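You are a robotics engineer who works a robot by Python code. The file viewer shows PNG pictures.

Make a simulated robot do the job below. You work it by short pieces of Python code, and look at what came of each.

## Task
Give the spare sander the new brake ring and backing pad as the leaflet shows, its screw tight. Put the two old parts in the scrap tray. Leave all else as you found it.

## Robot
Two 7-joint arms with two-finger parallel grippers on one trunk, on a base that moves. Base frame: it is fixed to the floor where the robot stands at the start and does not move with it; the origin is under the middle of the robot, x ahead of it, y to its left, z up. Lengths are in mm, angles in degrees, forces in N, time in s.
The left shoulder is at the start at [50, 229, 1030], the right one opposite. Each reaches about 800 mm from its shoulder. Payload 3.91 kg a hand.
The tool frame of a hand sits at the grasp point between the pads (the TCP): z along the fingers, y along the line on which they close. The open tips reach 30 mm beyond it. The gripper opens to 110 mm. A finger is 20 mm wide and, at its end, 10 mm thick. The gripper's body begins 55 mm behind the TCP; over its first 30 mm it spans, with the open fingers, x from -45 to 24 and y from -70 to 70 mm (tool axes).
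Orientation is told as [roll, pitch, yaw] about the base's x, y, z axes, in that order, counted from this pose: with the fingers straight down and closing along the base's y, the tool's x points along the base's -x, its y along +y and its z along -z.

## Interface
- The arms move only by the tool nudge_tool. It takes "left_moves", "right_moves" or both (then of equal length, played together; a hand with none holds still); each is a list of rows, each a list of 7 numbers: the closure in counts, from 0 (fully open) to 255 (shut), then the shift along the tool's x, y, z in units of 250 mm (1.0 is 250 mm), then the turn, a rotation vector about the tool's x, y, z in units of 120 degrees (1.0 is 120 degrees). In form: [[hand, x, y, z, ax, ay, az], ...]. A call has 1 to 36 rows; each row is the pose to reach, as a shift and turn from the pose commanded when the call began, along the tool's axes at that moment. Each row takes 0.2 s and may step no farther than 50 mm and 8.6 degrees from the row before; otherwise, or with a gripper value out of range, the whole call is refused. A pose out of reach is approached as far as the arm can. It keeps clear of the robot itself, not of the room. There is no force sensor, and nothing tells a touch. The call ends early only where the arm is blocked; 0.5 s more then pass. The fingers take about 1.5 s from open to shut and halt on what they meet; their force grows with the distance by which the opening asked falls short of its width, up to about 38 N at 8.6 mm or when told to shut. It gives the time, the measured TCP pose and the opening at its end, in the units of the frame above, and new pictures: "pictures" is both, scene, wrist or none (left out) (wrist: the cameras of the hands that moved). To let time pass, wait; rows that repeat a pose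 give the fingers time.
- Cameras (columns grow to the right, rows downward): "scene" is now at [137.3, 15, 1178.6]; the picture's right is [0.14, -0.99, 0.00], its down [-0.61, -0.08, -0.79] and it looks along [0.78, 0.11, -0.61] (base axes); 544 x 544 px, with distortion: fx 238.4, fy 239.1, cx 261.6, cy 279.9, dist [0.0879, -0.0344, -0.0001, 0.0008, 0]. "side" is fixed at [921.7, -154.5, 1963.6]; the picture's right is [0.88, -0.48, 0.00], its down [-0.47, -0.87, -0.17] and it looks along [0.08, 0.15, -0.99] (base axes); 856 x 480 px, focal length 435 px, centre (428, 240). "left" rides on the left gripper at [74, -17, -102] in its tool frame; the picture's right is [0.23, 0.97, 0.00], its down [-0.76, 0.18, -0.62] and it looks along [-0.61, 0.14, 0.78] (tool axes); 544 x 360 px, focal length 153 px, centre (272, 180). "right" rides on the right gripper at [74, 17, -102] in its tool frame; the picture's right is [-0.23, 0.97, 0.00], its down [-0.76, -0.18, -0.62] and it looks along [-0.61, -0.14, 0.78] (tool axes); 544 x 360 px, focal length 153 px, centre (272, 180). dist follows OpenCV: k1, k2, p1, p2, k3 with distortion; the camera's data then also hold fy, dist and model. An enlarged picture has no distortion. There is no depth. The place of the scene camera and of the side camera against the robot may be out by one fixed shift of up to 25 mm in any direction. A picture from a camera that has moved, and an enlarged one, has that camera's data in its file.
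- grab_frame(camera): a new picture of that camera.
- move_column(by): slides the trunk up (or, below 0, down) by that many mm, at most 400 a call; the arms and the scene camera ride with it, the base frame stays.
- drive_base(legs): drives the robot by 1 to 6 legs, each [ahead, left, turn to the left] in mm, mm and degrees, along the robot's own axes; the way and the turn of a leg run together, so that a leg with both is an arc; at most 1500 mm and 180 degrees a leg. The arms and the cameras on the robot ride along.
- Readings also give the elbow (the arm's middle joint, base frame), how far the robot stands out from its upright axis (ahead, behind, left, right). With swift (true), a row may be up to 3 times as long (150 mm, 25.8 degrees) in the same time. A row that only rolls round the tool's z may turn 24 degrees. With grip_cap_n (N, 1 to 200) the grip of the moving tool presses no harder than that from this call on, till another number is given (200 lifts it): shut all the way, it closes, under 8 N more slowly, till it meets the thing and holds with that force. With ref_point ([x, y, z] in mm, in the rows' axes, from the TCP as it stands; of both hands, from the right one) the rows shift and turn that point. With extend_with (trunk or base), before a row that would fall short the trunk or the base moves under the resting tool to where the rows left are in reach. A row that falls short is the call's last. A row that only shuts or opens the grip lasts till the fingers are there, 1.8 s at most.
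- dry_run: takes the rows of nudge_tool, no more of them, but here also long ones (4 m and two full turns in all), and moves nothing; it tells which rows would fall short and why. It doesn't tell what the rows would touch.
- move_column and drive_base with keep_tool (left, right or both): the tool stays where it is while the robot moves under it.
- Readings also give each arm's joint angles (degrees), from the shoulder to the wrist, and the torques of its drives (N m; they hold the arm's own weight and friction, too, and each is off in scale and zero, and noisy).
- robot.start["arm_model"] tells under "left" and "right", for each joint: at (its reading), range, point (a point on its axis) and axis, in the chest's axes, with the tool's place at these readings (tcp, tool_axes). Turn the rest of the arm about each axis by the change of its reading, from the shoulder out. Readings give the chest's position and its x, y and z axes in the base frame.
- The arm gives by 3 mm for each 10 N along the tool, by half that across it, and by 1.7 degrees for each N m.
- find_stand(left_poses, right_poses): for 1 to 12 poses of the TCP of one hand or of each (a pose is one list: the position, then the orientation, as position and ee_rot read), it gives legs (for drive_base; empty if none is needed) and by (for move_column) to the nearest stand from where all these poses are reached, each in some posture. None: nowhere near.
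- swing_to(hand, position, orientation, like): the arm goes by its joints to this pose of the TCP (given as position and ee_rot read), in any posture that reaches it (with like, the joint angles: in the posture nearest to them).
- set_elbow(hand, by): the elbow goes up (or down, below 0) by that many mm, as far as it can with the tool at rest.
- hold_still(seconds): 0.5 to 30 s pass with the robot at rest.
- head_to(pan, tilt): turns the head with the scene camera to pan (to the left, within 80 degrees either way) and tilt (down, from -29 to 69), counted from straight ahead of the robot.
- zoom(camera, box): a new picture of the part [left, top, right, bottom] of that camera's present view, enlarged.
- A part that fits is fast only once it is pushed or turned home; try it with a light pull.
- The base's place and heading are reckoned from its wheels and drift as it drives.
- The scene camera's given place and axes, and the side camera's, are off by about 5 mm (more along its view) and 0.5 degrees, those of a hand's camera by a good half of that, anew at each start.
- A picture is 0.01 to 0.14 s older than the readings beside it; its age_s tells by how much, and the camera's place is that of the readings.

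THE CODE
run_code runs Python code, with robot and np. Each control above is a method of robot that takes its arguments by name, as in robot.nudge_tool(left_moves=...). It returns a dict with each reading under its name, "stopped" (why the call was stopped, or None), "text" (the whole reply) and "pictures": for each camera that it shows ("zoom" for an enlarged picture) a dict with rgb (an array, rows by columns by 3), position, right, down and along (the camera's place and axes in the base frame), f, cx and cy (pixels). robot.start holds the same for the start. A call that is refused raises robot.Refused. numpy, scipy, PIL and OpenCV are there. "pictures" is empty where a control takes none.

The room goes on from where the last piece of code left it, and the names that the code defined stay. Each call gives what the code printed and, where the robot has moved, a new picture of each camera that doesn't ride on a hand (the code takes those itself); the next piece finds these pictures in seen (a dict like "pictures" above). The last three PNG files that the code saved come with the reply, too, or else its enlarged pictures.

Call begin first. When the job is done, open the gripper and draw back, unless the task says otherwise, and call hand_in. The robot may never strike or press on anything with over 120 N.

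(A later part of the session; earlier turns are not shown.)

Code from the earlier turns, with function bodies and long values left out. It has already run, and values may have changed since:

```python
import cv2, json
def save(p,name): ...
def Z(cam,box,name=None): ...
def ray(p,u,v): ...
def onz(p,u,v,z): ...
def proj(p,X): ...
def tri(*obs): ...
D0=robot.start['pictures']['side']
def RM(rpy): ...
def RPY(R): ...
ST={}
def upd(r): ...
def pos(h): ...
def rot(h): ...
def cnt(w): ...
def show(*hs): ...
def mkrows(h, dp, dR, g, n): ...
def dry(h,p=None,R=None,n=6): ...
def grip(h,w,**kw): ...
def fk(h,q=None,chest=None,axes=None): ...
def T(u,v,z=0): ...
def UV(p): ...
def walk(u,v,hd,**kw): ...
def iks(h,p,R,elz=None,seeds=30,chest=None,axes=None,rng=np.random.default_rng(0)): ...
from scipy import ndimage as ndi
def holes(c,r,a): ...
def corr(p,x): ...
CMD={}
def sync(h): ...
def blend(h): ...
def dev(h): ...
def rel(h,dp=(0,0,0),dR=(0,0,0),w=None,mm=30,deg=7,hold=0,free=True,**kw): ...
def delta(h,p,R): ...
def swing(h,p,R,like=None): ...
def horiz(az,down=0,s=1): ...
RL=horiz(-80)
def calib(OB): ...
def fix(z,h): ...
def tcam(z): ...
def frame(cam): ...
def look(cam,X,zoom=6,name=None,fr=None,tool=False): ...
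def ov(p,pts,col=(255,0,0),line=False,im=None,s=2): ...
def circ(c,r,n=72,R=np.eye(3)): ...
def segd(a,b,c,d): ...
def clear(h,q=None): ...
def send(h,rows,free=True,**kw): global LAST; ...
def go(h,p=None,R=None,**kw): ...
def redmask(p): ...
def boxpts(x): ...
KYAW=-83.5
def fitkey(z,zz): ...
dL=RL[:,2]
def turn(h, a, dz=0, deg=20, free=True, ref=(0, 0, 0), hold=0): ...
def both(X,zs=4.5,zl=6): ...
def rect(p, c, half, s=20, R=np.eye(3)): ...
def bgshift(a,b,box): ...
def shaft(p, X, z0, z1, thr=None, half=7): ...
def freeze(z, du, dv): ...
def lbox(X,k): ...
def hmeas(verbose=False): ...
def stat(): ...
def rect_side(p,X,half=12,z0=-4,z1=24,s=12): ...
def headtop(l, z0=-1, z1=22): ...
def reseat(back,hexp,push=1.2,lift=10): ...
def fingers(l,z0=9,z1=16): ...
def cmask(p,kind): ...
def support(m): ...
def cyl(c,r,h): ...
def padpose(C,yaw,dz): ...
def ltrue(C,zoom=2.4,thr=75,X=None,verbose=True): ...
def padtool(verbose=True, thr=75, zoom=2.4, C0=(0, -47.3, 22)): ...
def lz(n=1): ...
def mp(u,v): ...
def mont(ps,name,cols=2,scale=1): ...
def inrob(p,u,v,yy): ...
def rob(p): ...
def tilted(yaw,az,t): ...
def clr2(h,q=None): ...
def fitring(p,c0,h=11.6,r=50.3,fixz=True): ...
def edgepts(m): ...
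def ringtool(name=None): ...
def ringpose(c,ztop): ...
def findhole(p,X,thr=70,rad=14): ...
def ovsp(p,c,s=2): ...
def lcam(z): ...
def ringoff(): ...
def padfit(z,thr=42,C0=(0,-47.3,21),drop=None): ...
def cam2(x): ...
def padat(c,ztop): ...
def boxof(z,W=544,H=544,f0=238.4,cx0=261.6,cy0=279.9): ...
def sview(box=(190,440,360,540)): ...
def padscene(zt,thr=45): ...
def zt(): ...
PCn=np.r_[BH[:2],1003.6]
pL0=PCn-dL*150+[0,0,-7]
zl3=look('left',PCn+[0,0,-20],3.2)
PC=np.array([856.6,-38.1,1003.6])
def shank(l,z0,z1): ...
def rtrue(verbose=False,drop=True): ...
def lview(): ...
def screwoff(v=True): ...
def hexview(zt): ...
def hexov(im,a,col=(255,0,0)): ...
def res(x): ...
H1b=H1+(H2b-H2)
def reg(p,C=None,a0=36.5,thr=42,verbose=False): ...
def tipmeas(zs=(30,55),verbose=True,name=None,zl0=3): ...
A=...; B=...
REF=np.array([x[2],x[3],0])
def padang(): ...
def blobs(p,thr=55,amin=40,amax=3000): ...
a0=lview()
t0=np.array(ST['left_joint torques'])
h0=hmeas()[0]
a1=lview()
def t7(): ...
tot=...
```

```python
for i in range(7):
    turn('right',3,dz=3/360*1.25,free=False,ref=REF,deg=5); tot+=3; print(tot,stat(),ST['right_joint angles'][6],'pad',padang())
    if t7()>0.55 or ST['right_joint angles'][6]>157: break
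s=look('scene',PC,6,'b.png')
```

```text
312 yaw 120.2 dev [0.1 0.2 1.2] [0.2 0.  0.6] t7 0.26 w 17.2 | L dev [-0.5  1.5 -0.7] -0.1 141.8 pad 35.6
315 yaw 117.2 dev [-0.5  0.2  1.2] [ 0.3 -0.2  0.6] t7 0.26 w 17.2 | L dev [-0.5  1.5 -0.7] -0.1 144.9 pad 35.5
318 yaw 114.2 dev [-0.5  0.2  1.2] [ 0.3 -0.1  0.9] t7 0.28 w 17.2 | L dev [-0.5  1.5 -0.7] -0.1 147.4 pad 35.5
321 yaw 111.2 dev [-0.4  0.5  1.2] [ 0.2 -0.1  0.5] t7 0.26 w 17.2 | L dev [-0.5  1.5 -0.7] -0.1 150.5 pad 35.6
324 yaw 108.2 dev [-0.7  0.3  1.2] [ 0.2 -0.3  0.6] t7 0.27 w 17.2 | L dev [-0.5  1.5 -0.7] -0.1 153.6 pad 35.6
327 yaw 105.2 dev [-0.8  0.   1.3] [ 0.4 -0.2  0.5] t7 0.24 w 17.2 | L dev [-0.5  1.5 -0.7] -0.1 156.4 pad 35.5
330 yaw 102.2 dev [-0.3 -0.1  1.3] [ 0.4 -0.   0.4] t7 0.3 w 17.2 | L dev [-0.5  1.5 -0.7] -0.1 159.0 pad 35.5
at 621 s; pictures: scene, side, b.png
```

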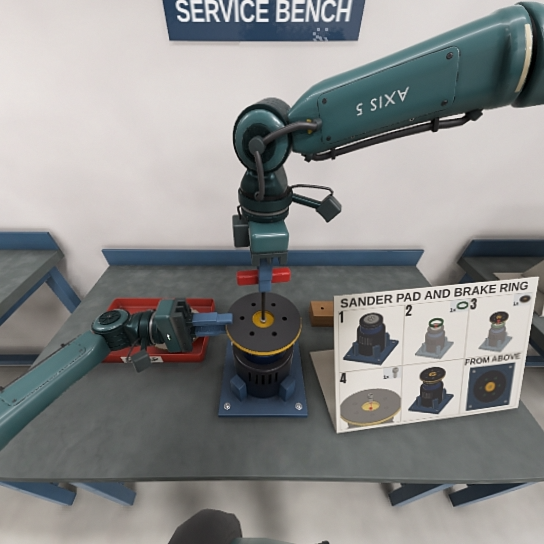

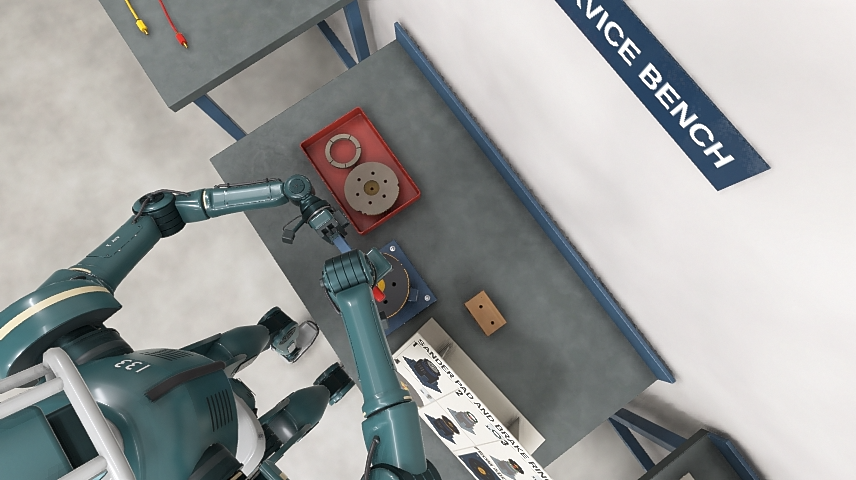

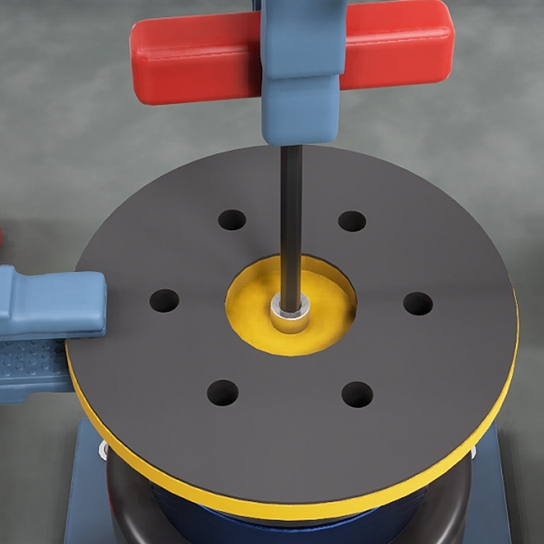

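```python
turn('right',-3.5,free=False,ref=REF); hs=hmeas()[0]; print(hs,t7())
LOG=[]; h=reseat(-240,hs,lift=11,push=1.2); print(stat())
TL=[]
for i in range(24):
    a=4
    turn('right',a,dz=a/360*1.25,free=False,ref=REF,deg=5); tot+=a; pa=padang(); TL.append((tot-3.5,t7())); print(tot-3.5,stat(),'pad',pa)
    if t7()>0.5 or abs(pa-35.5)>1.5: break
s=look('scene',PC,6,'b.png')
```

```text
112.23428637136706 -0.02
xy [-0.  -0.3] seat 121.65 112.86 111.85 exp 112.23
yaw -14.3 dev [-1.5  0.4  1.3] [-0.1 -0.1 -0.2] t7 0.04 w 17.2 | L dev [-0.6  1.4 -0.7] 0.0
330.5 yaw -18.3 dev [-1.8  0.6  1.3] [-0.1 -0.2  0.7] t7 0.22 w 17.2 | L dev [-0.6  1.4 -0.7] 0.0 pad 35.6
334.5 yaw -22.3 dev [-1.6 -1.   1.5] [-0.1 -0.3  0.5] t7 0.29 w 17.2 | L dev [-0.6  1.4 -0.7] 0.0 pad 35.6
338.5 yaw -26.3 dev [-1.2 -1.2  1.5] [-0.1 -0.2  0.2] t7 0.26 w 17.2 | L dev [-0.6  1.4 -0.7] 0.0 pad 35.6
342.5 yaw -30.3 dev [-1.4 -1.2  1.5] [-0.1 -0.3  0.7] t7 0.29 w 17.2 | L dev [-0.6  1.4 -0.7] 0.0 pad 35.6
346.5 yaw -34.3 dev [-1.  -1.2  1.5] [-0.1 -0.   0.6] t7 0.38 w 17.2 | L dev [-0.5  1.4 -0.7] -0.1 pad 35.5
350.5 yaw -38.3 dev [-1.  -1.1  1.6] [-0.2  0.   0.7] t7 0.36 w 17.2 | L dev [-0.5  1.4 -0.7] -0.1 pad 35.5
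354.5 yaw -42.3 dev [-1.2 -1.   1.6] [-0.1 -0.3  0.6] t7 0.33 w 17.2 | L dev [-0.5  1.4 -0.7] -0.1 pad 35.5
358.5 yaw -46.3 dev [-1.2 -1.   1.6] [-0.1 -0.3  0.5] t7 0.34 w 17.2 | L dev [-0.5  1.4 -0.7] -0.1 pad 35.5
362.5 yaw -50.3 dev [-1.2 -0.9  1.6] [-0.1 -0.2  0.4] t7 0.3 w 17.2 | L dev [-0.4  1.4 -0.7] -0.1 pad 35.5
366.5 yaw -54.3 dev [-1.  -0.9  1.6] [-0.  -0.3  0.4] t7 0.45 w 17.2 | L dev [-0.4  1.4 -0.7] -0.1 pad 35.5
370.5 yaw -58.3 dev [-0.8 -0.8  1.6] [-0.2 -0.1  0.5] t7 0.42 w 17.2 | L dev [-0.4  1.4 -0.7] -0.1 pad 35.5
374.5 yaw -62.3 dev [-0.7 -0.6  1.6] [-0.3  0.1  0.6] t7 0.48 w 17.2 | L dev [-0.4  1.4 -0.7] -0.1 pad 35.5
378.5 yaw -66.3 dev [-0.  1. -0.] [-0.2  0.   0.8] t7 0.45 w 17.2 | L dev [-0.4  1.4 -0.7] 0.0 pad 35.5
382.5 yaw -70.3 dev [ 0.2  0.9 -0. ] [-0.3  0.2  0.8] t7 0.45 w 17.2 | L dev [-0.4  1.4 -0.7] 0.0 pad 35.5
386.5 yaw -74.3 dev [-0.3  0.7 -0. ] [-0.2  0.   0.8] t7 0.5 w 17.2 | L dev [-0.4  1.4 -0.7] 0.0 pad 35.5
390.5 yaw -78.3 dev [-0.2  0.7 -0.1] [-0.3 -0.1  1.6] t7 0.92 w 18.1 | L dev [-0.4  1.4 -0.7] 0.0 pad 35.5
at 638 s; pictures: scene, side, b.png
```

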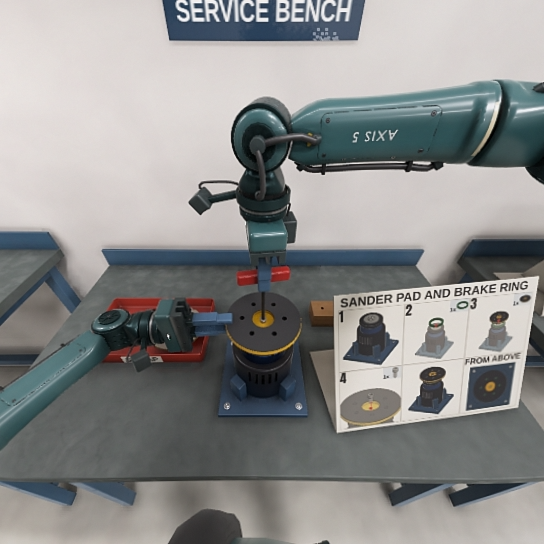

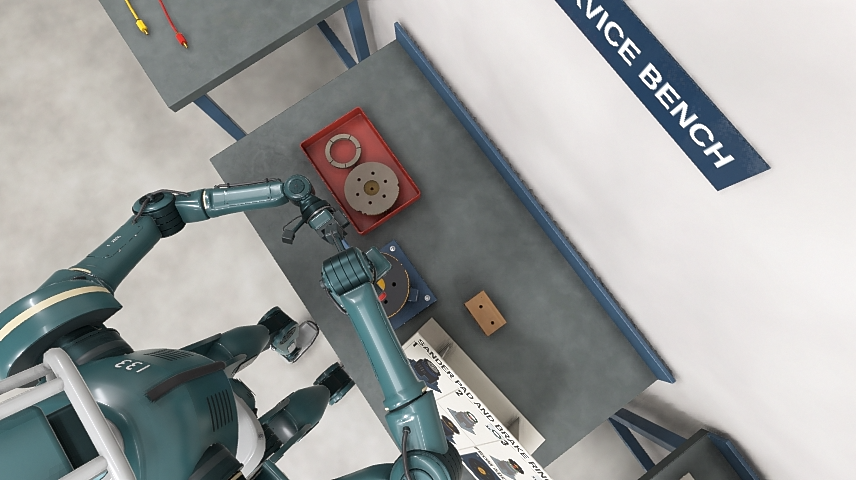

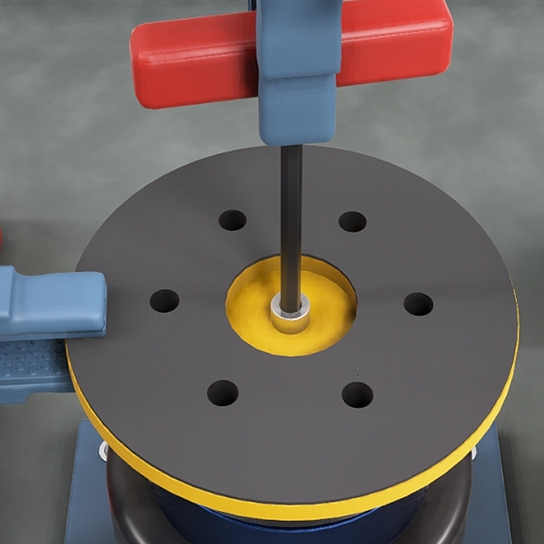

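```python
for a in (2,1.5,1,1):
    turn('right',-a,free=False,ref=REF); print(stat())
    if t7()<0.09: break
rel('right',[0,0,14],mm=2,free=False); print(stat())
xy,tz,s,l=tipmeas()
rel('right',[0,0,65]); print(grip('left',30)); s=look('scene',PC,6,'a.png'); print(padang())
go('right',[1057,-195,1215],[0,0,KYAW]); go('right',[H1b[0],H1b[1],1010],[0,0,KYAW]); print(clear('right'))
go('right',[H1b[0],H1b[1],969],[0,0,KYAW],mm=10); show('right'); print(clear('right'))
s=look('scene',H1b+[0,0,10],6); z=look('right',H1b,4)
mont([s,z],'b.png',cols=3,scale=1.5)
```

```text
yaw -76.3 dev [-0.3  0.6 -0. ] [-0.1  0.1  0.4] t7 0.68 w 17.9 | L dev [-0.5  1.4 -0.7] 0.0
yaw -74.8 dev [-0.4  0.5 -0. ] [-0.1 -0.   0.2] t7 0.44 w 17.7 | L dev [-0.5  1.4 -0.7] 0.0
yaw -73.8 dev [-0.4  0.5  0.1] [-0.1 -0.  -0.1] t7 0.21 w 17.3 | L dev [-0.5  1.4 -0.7] 0.0
yaw -72.8 dev [-0.4  0.5  0.1] [-0.1  0.1 -0.4] t7 0.12 w 17.2 | L dev [-0.5  1.4 -0.7] 0.0
yaw -72.8 dev [ 0.1 -1.3 -9.6] [-0.2  0.4 -0. ] t7 0.22 w 17.3 | L dev [-0.4  1.5 -0.7] -0.1
tip xy [0.32, -0.24] z 4.0 lean L 0.5 n 50 100 pad ang 35.4
30.3
35.4
[233, 178, 154]
right [1056.4 -195.   970.4] [  0.2  -0.2 -83.4] w 17.0 q [  89.7   37.  -105.9   62.7  -83.    75.6  -53.4] el [ 830.7 -379.9 1233. ]
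[217, 150, 153]
at 651 s; pictures: scene, side, a.png, b.png
```

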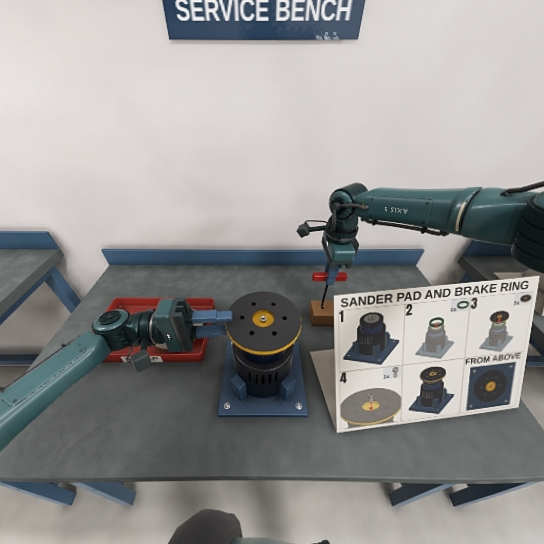

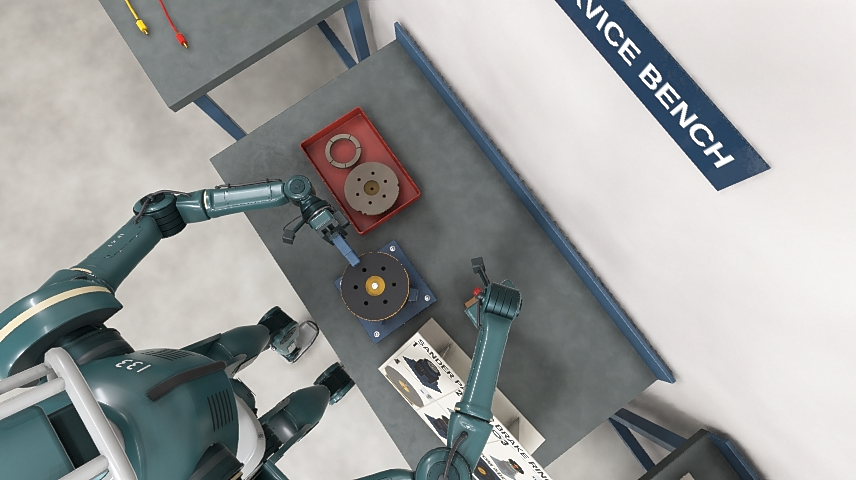

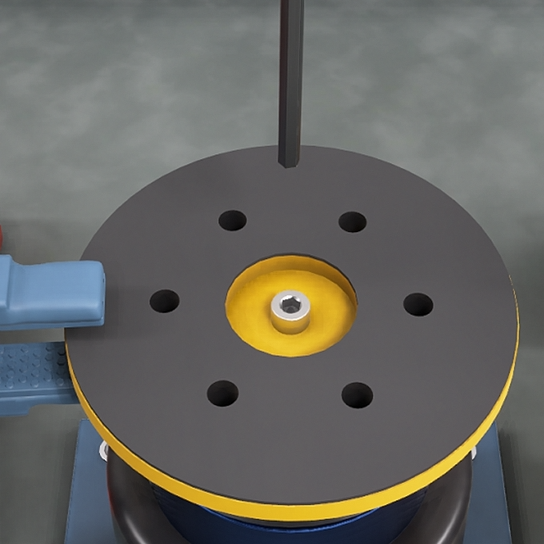

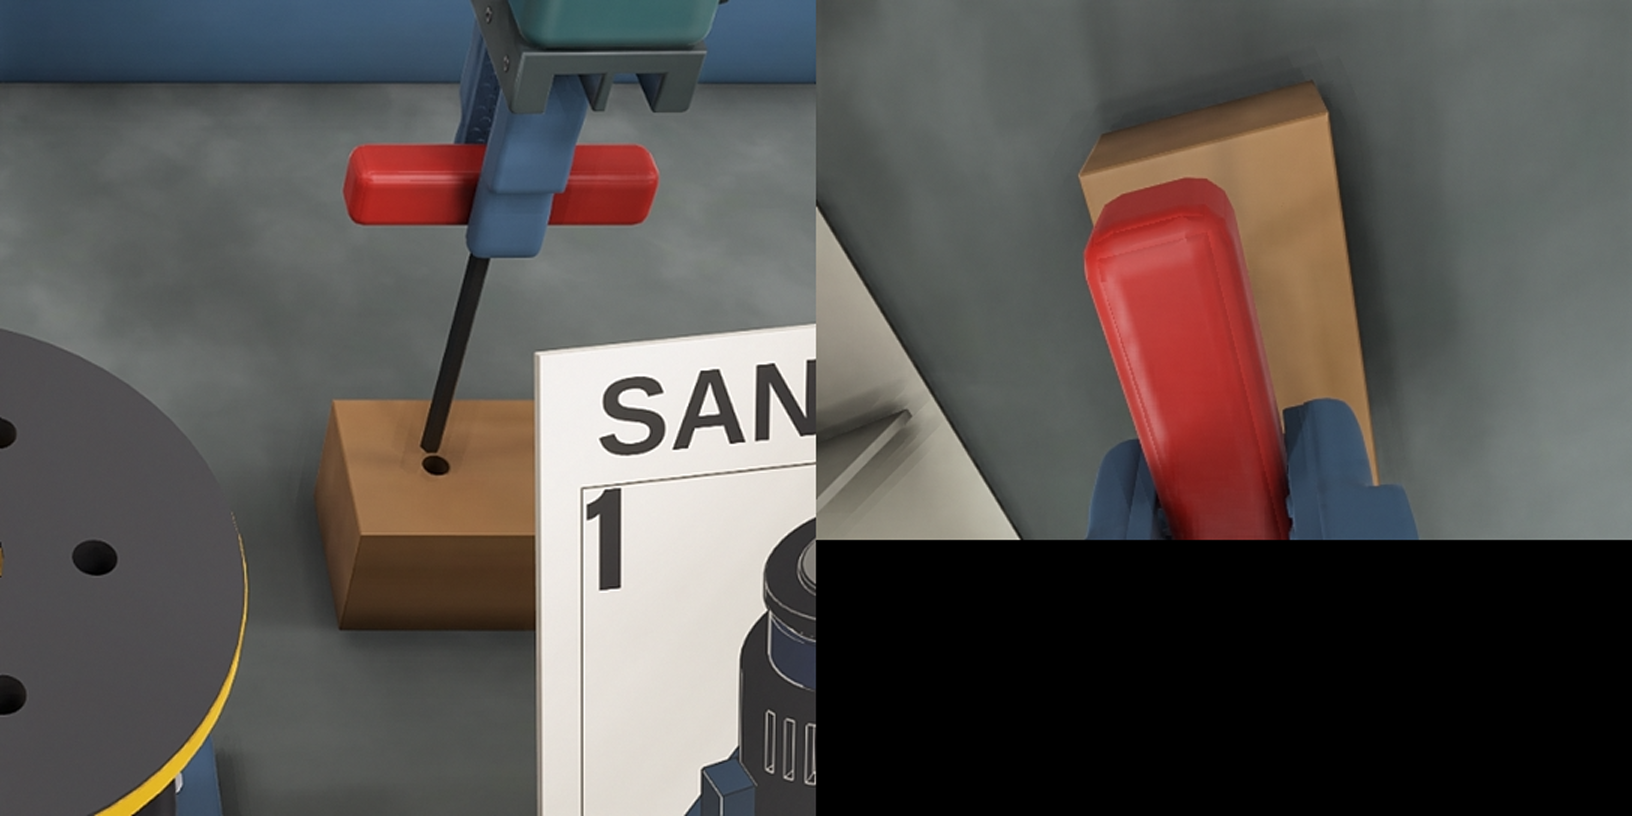

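```python
rel('left',-dL*45,mm=10,free=False); go('left',PC-dL*170+[0,0,-5],RL); go('left',[930,130,990],RL); show('left')
def keyviews():
    s=look('scene',H1b+[0,0,25],6); l=look('left',H1b+[0,0,25],6); return s,l
s,l=keyviews(); mont([s,l],'a.png',scale=1.7)
```

```text
left [930.7 131.6 989.4] [-90.2  -0.1   9.9] w 30.3 q [ 56.   13.  -51.2  30.4 139.5 -87.3 -15. ] el [ 614.9  270.5 1076.9]
at 655 s; pictures: scene, side, a.png
```

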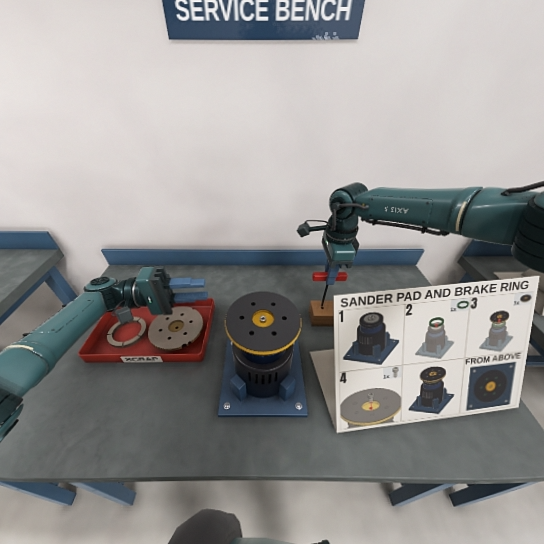

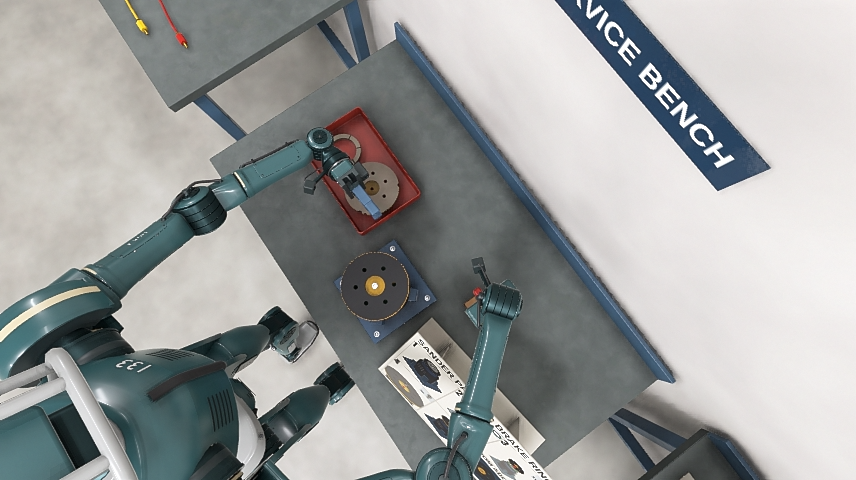

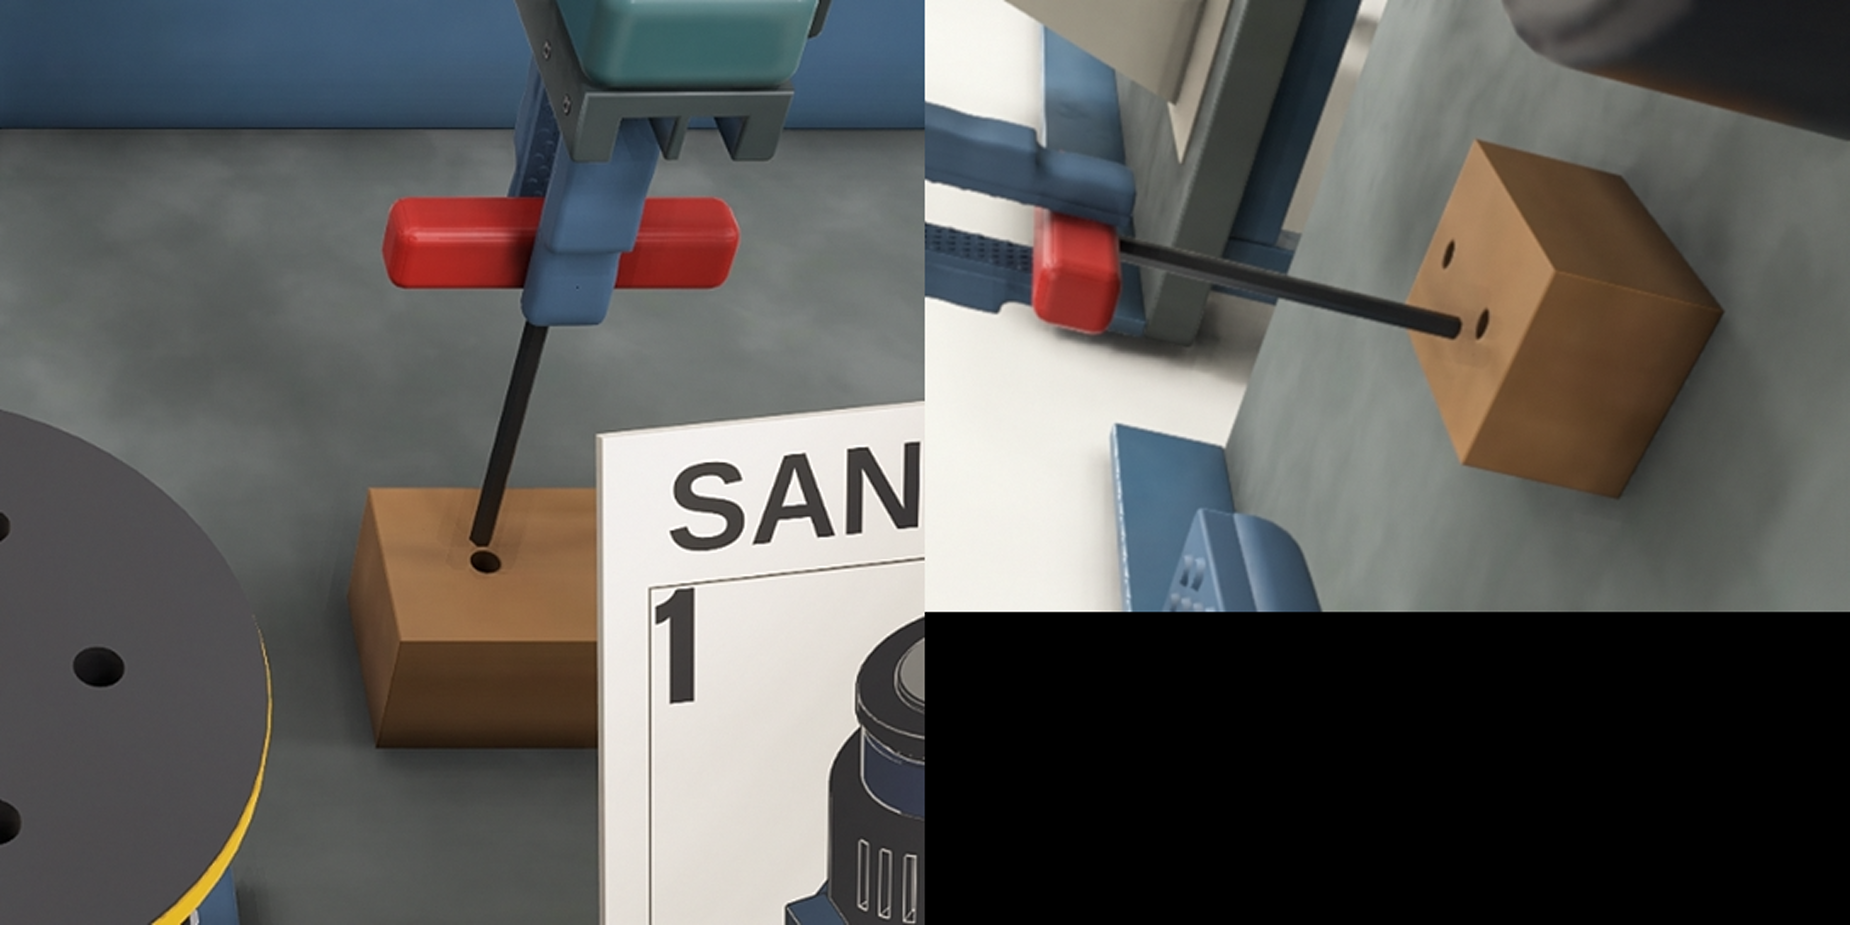

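```python
def pin(p,uv,X):
    q=dict(p); o,d=ray(p,*uv); q['position']=p['position']+X-(o+d*np.linalg.norm(X-o)); return q
HB=np.array([H1b[0],H1b[1],832.3])
m=lambda u,v,x0=0:((u-x0+0.5)/1.7-0.5,(v+0.5)/1.7-0.5)
sq=pin(s,m(485,562),HB); lq=pin(l,m(1482,323,924.8),HB)
print(tri((sq,*m(479,539)),(lq,*m(1457,327,924.8)))[0]-HB)
def koff(sq,lq):
    r=[]
    for p,zs in((sq,(16,34)),(lq,(12,28))):
        n,o_=shaft(p,HB.copy(),*zs,half=11); r.append((n[:2],np.median(o_[:,1]),len(o_)))
    lean=[]
    for p,zs in((sq,(16,85)),(lq,(12,75))):
        n,o_=shaft(p,HB.copy(),*zs,half=11); lean.append(round(float(np.degrees(np.polyfit(o_[:,0],o_[:,1],1)[0])),2))
    xy=np.linalg.solve(np.array([r[0][0],r[1][0]]),[r[0][1],r[1][1]]); print('off',xy.round(2),[x[2] for x in r],'lean',lean); return xy
xy=koff(sq,lq); SREF_,LREF_=sq,lq
def again():
    out=[]
    for ref,cam,box in((SREF_,'scene',(195,330,345,450)),(LREF_,'left',(345,130,485,300))):
        z=look(cam,H1b+[0,0,25],6); sh=bgshift(ref,z,box)+[z['cx']-ref['cx'],z['cy']-ref['cy']]; q=dict(ref); q['rgb']=z['rgb']; q['cx']+=sh[0]; q['cy']+=sh[1]; out.append(q)
    return out
for i in range(3):
    rel('right',[-xy[0],-xy[1],0],free=False); sq,lq=again(); xy=koff(sq,lq)
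    if np.linalg.norm(xy)<0.6: break
mont([sq,lq],'a.png',scale=1.7)
```

```text
[1.6 2.9 7.8]
off [2.  2.6] [36, 32] lean [-0.53, -0.1]
off [ 0.3 -0.6] [36, 32] lean [-0.56, -5.62]
off [ 0.1 -0.5] [36, 32] lean [-0.55, -5.77]
at 656 s; pictures: scene, side, a.png
```

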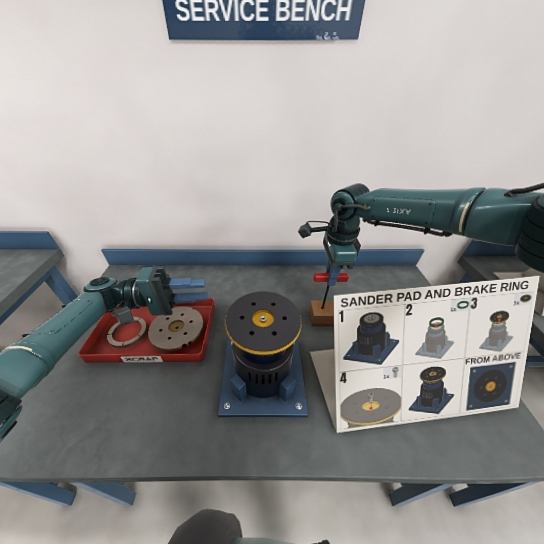

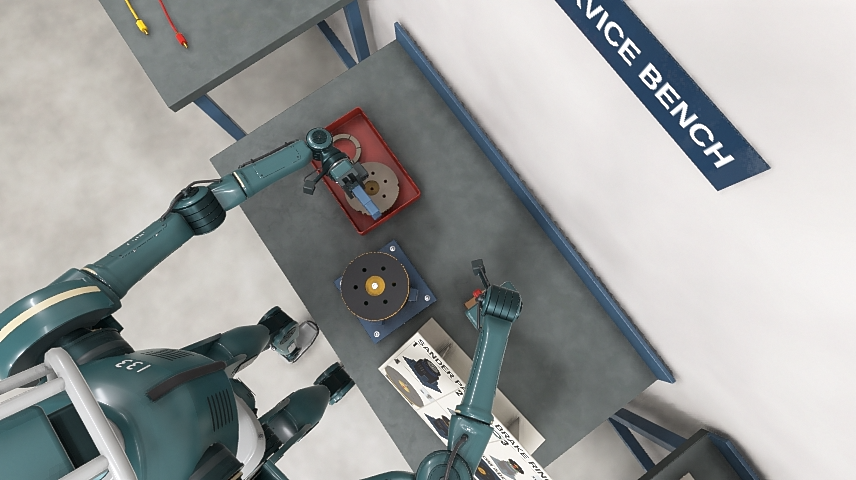

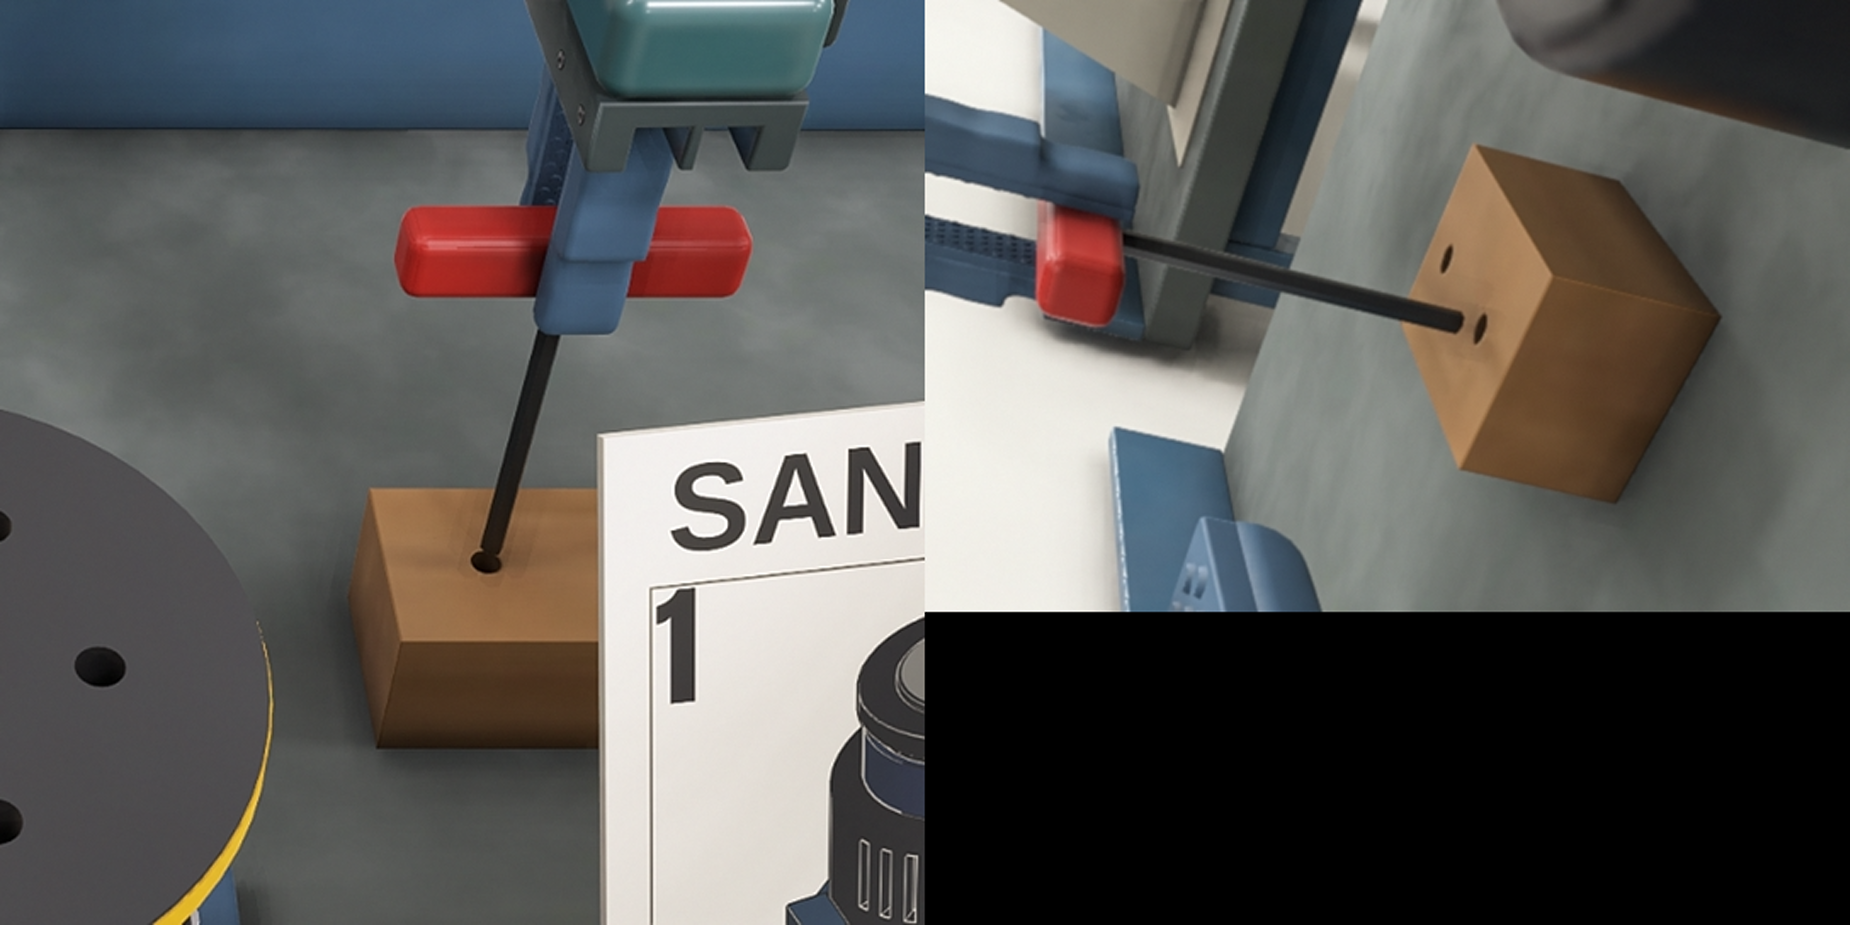

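```python
t0=np.array(ST['right_joint torques'])
for d in (6,4,6,14,14,5,2.5,1.5):
    rel('right',[0,0,-d],mm=4,free=False); dv=dev('right'); dt=np.array(ST['right_joint torques'])-t0; print(CMD['right'][0],dv[0],dt[:4])
    if dv[0][2]>2.8 or dt[0]<-2.5: break
print(clear('right')); s,l=keyviews()
if CMD['right'][0][2]<920:
    rel('right',[0,0,max(0,dev('right')[0][2]-1)],free=False); grip('right',45); rel('right',[0,0,75],mm=15); s2,l2=keyviews(); mont([s,l,s2,l2],'a.png')
else: mont([s,l],'a.png')
```

```text
[1053.8 -198.5  963.2] [ 1.2  0.  -1.5] [ 0.   0.2 -0.  -0.1]
[1053.8 -198.5  959.2] [-0.1  0.7 -0.6] [-0.6  1.2  0.1 -0.2]
[1053.8 -198.5  953.2] [0.6 1.5 0.2] [-0.   0.3 -0.3 -0.1]
[1053.8 -198.5  939.2] [0.2 0.3 0.3] [-1.   0.2 -0.5  0.4]
[1053.8 -198.5  925.2] [-0.1  0.8  0.4] [-1.3  0.2 -0.7  0.5]
[1053.8 -198.5  920.2] [1.3 0.5 1.1] [-1.7  0.2 -1.   0.8]
[1053.8 -198.5  917.7] [1.3 1.2 1.7] [-2.2  0.4 -1.1  0.6]
[1053.8 -198.5  916.2] [1.3 1.2 3.1] [-3.7  0.4 -1.8  0.6]
[195, 111, 149]
at 665 s; pictures: scene, side, a.png
```

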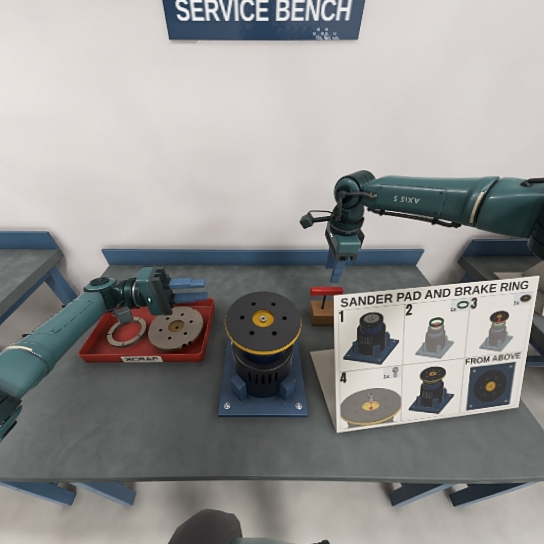

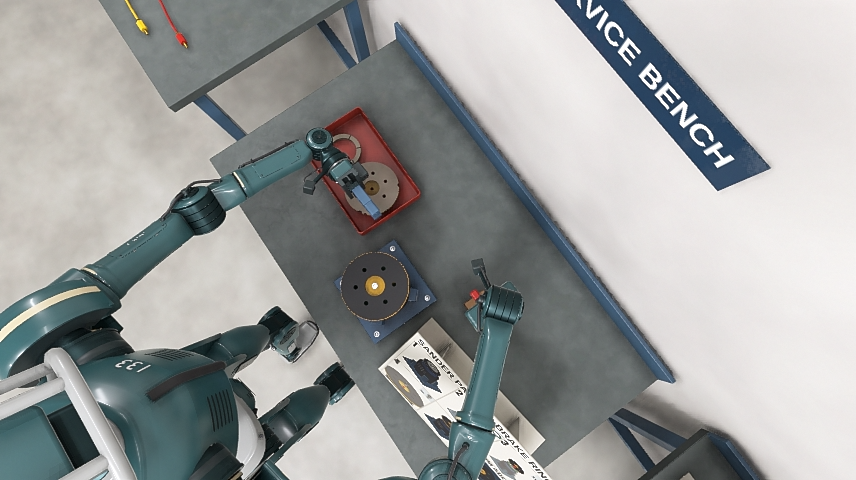

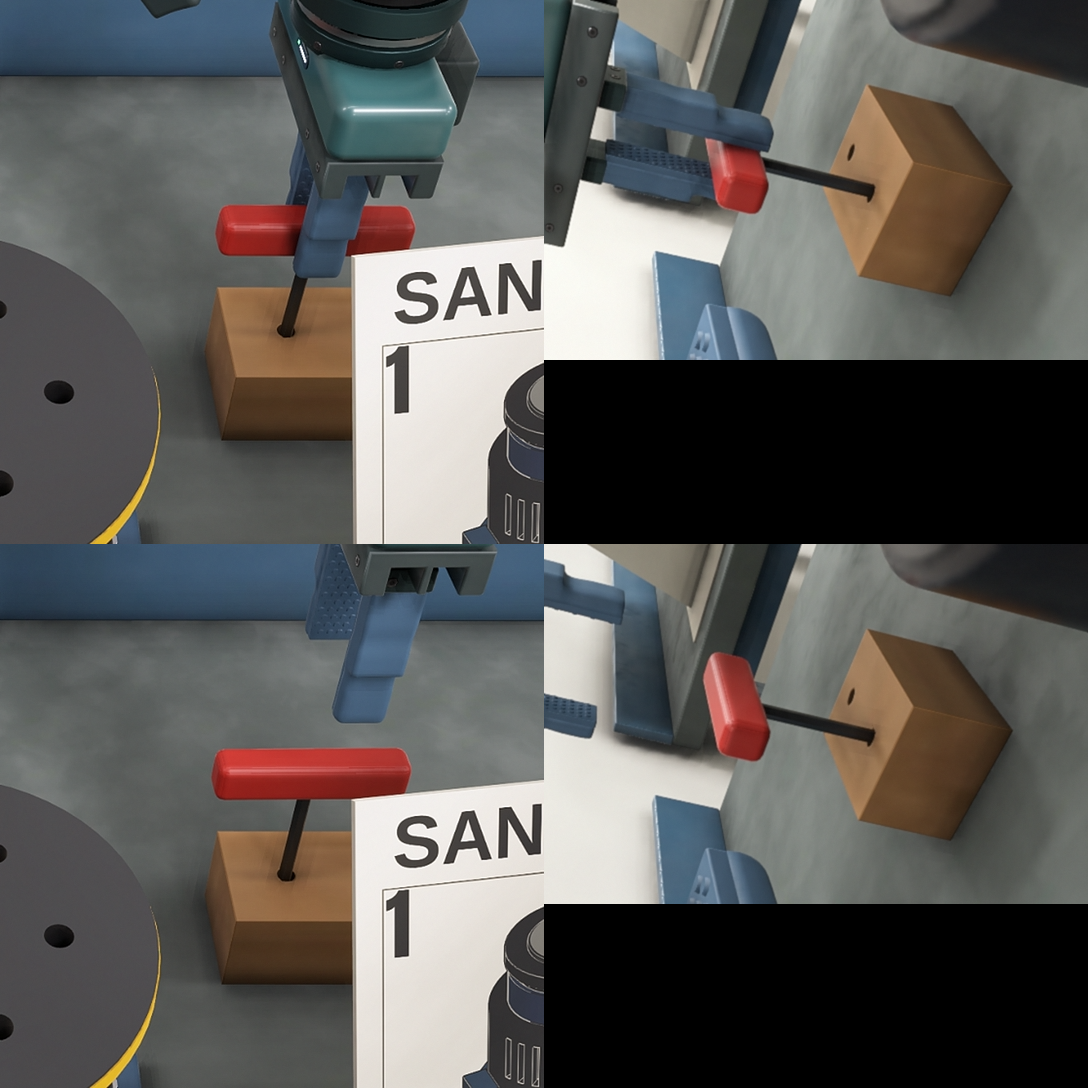

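```python
go('right',[1054,-198,1120],[0,0,KYAW]); go('right',[PC[0],PC[1],1120],[0,0,KYAW]); go('right',[PC[0],PC[1],1055],[0,0,KYAW],mm=15)
H=[hexview(-2.0)]; turn('right',100); H.append(hexview(-2.0)); turn('right',-170); H.append(hexview(-2.0))
mont([hexov(h,49.7) for h in H],'a.png',cols=3,scale=1.3)
rel('right',[0,0,90]); go('right',[850,-330,1220],[0,0,-59])
go('left',PC-dL*170+[0,0,-5],RL); go('left',pL0+[0,0,-30],RL); zl4=look('left',PCn+[0,0,-20],3.2)
mont([zl3,zl4],'b.png',scale=1.7)
```

```text
rtrue n 4 [-0.06, 0.28, -1.36, -24.93] 0.05
rtrue n 4 [-1.19, -0.16, -0.02, -24.64] 0.04
rtrue n 4 [0.59, -0.56, -0.4, -24.83] 0.07
at 680 s; pictures: scene, side, a.png, b.png
```

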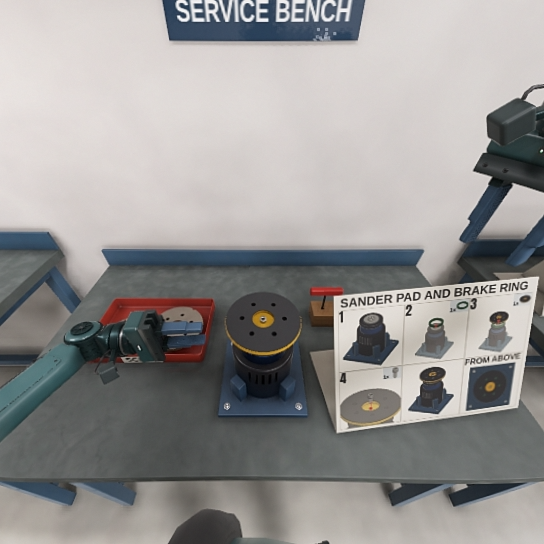

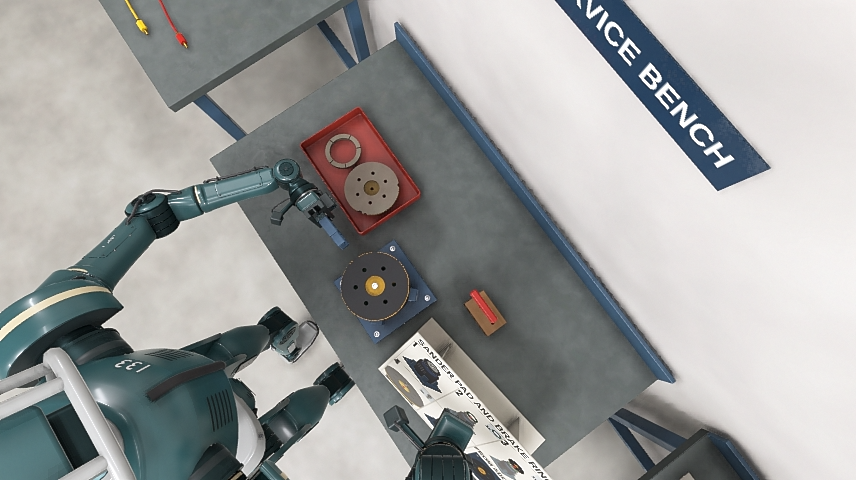

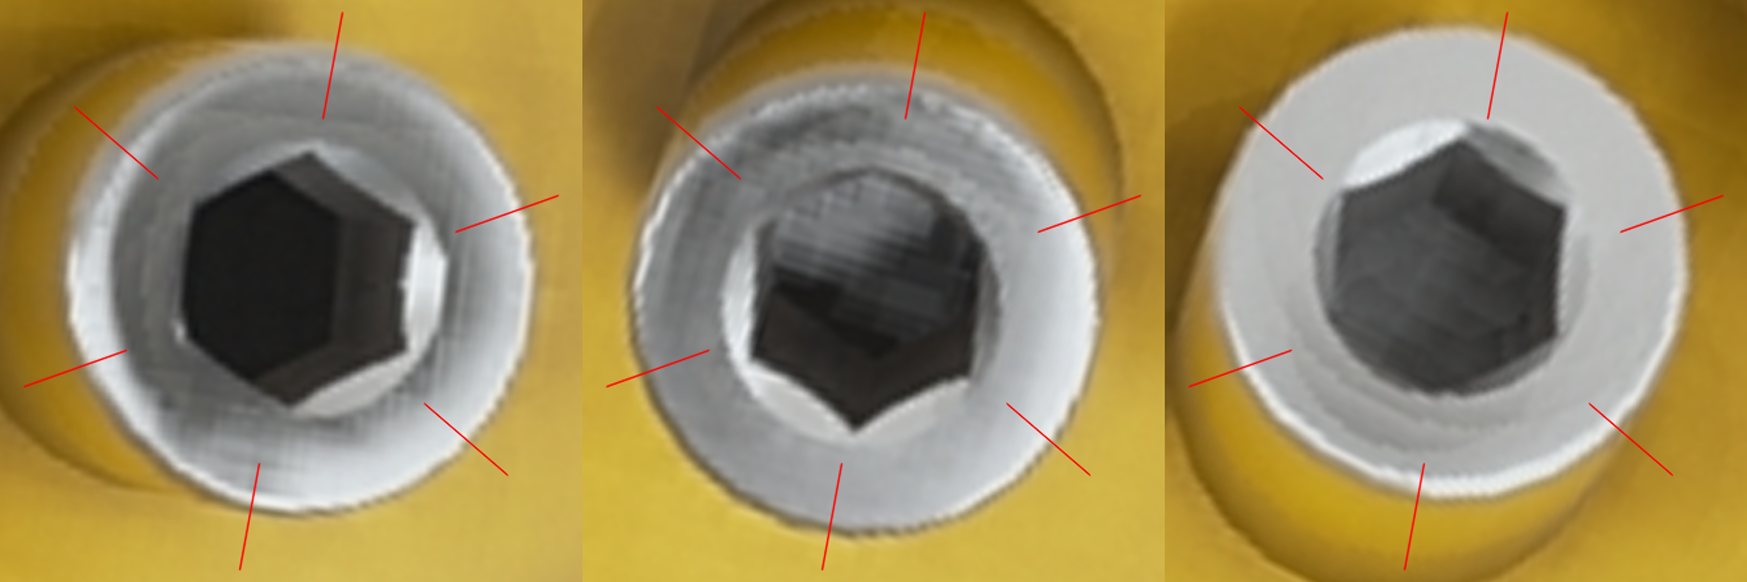

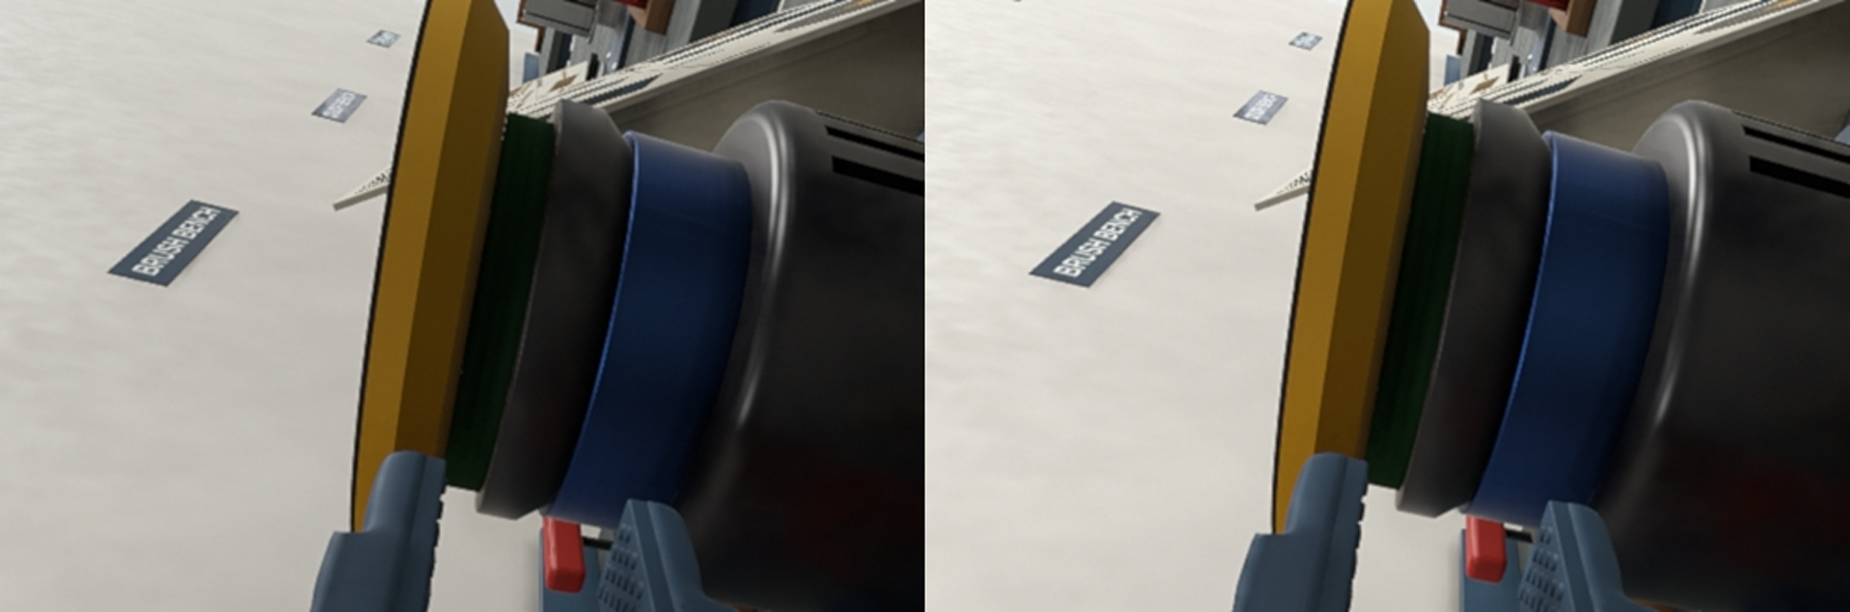

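```python
go('left',PC-dL*200+[0,0,40],RL); go('left',[700,330,1120],[0,0,0],w=110)
go('right',[800,-370,1220],[0,0,-59],w=110); show()
r=walk(-760,0,11.4); sync('left'); sync('right'); upd(robot.head_to(pan=-10,tilt=32)); upd(robot.hold_still(seconds=2)); show()
d1=frame('side'); A=np.asarray(D0['rgb']).astype(float); B=np.asarray(d1['rgb']).astype(float); B2=B*A.mean()/B.mean()
df=np.clip(np.abs(cv2.GaussianBlur(A-B2,(0,0),0.8))*3,0,255); mont([B,df],'a.png',cols=1,scale=1.5)
zz=Z('side',[280,90,560,360],'b.png'); s=look('scene',PC+[40,80,-120],2.6,'c.png')
```

```text
Traceback (most recent call last):
  File "code109", line 3, in <module>
    go('right',[800,-370,1220],[0,0,-59],w=110); show()
    ~~^^^^^^^^^^^^^^^^^^^^^^^^^^^^^^^^^^^^^^^^^
  File "code29", line 21, in go
    return rel(h,dp,dR,**kw)
  File "code21", line 31, in rel
    r=send(h,rows,free and i==k-1,**kw)
  File "code29", line 8, in send
    sync(h); raise RuntimeError('move ended early: '+' | '.join(extra))
             ^^^^^^^^^^^^^^^^^^^^^^^^^^^^^^^^^^^^^^^^^^^^^^^^^^^^^^^^^^
RuntimeError: move ended early: right hand out of reach, approached as far as the arm can: row 3 (row 3: joint 1, 6 at its end (1 is at the shoulder); short by 5.0 mm and 0.0 degrees)
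at 686 s; pictures: scene, side
```

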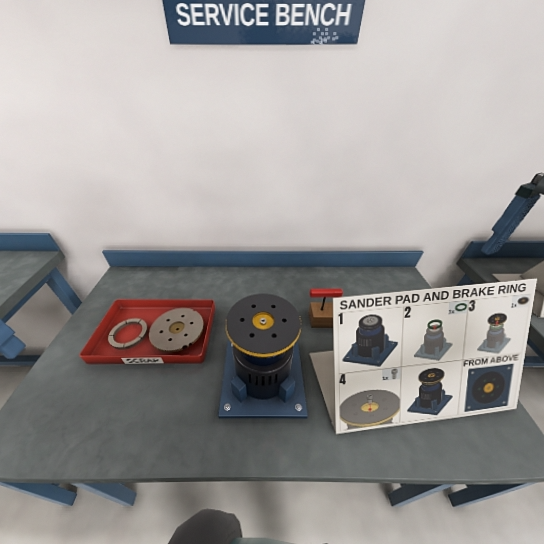

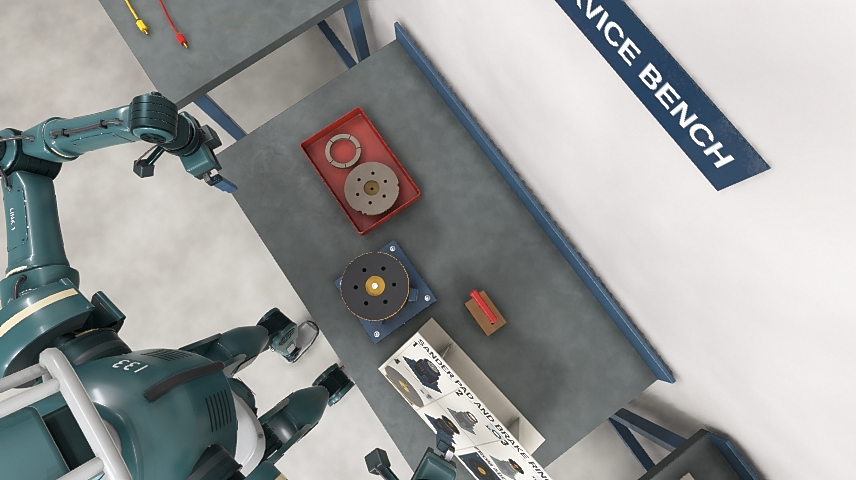

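```python
r=walk(-760,0,11.4); sync('left'); sync('right'); upd(robot.head_to(pan=-10,tilt=32)); upd(robot.hold_still(seconds=2)); show()
d1=frame('side'); A=np.asarray(D0['rgb']).astype(float); B=np.asarray(d1['rgb']).astype(float); B2=B*A.mean()/B.mean()
df=np.clip(np.abs(cv2.GaussianBlur(A-B2,(0,0),0.8))*3,0,255); mont([B,df],'a.png',cols=1,scale=1.5)
zz=Z('side',[280,90,560,360],'b.png'); s=look('scene',PC+[40,80,-120],2.6,'c.png')
```

```text
walk [86.6, -130.9, 17.8] dt 2.5
at [-767.6    3.3    0. ] 10.9 dt 2.5
left [ 378.1  290.3 1121.6] [ 0.2  0.  -0.4] w 109.8 q [  77.3   65.4  -62.   111.9   91.  -107.3   27.1] el [ 115.   404.3 1220.1]
right [ 472.8 -406.  1220.3] [ -0.1   0.  -59.7] w 110.1 q [ 165.    86.4 -131.7  123.3  -67.1  115.3  -62.2] el [ 318.9 -624.  1275.8]
at 691 s; pictures: scene, side, a.png, b.png, c.png
```

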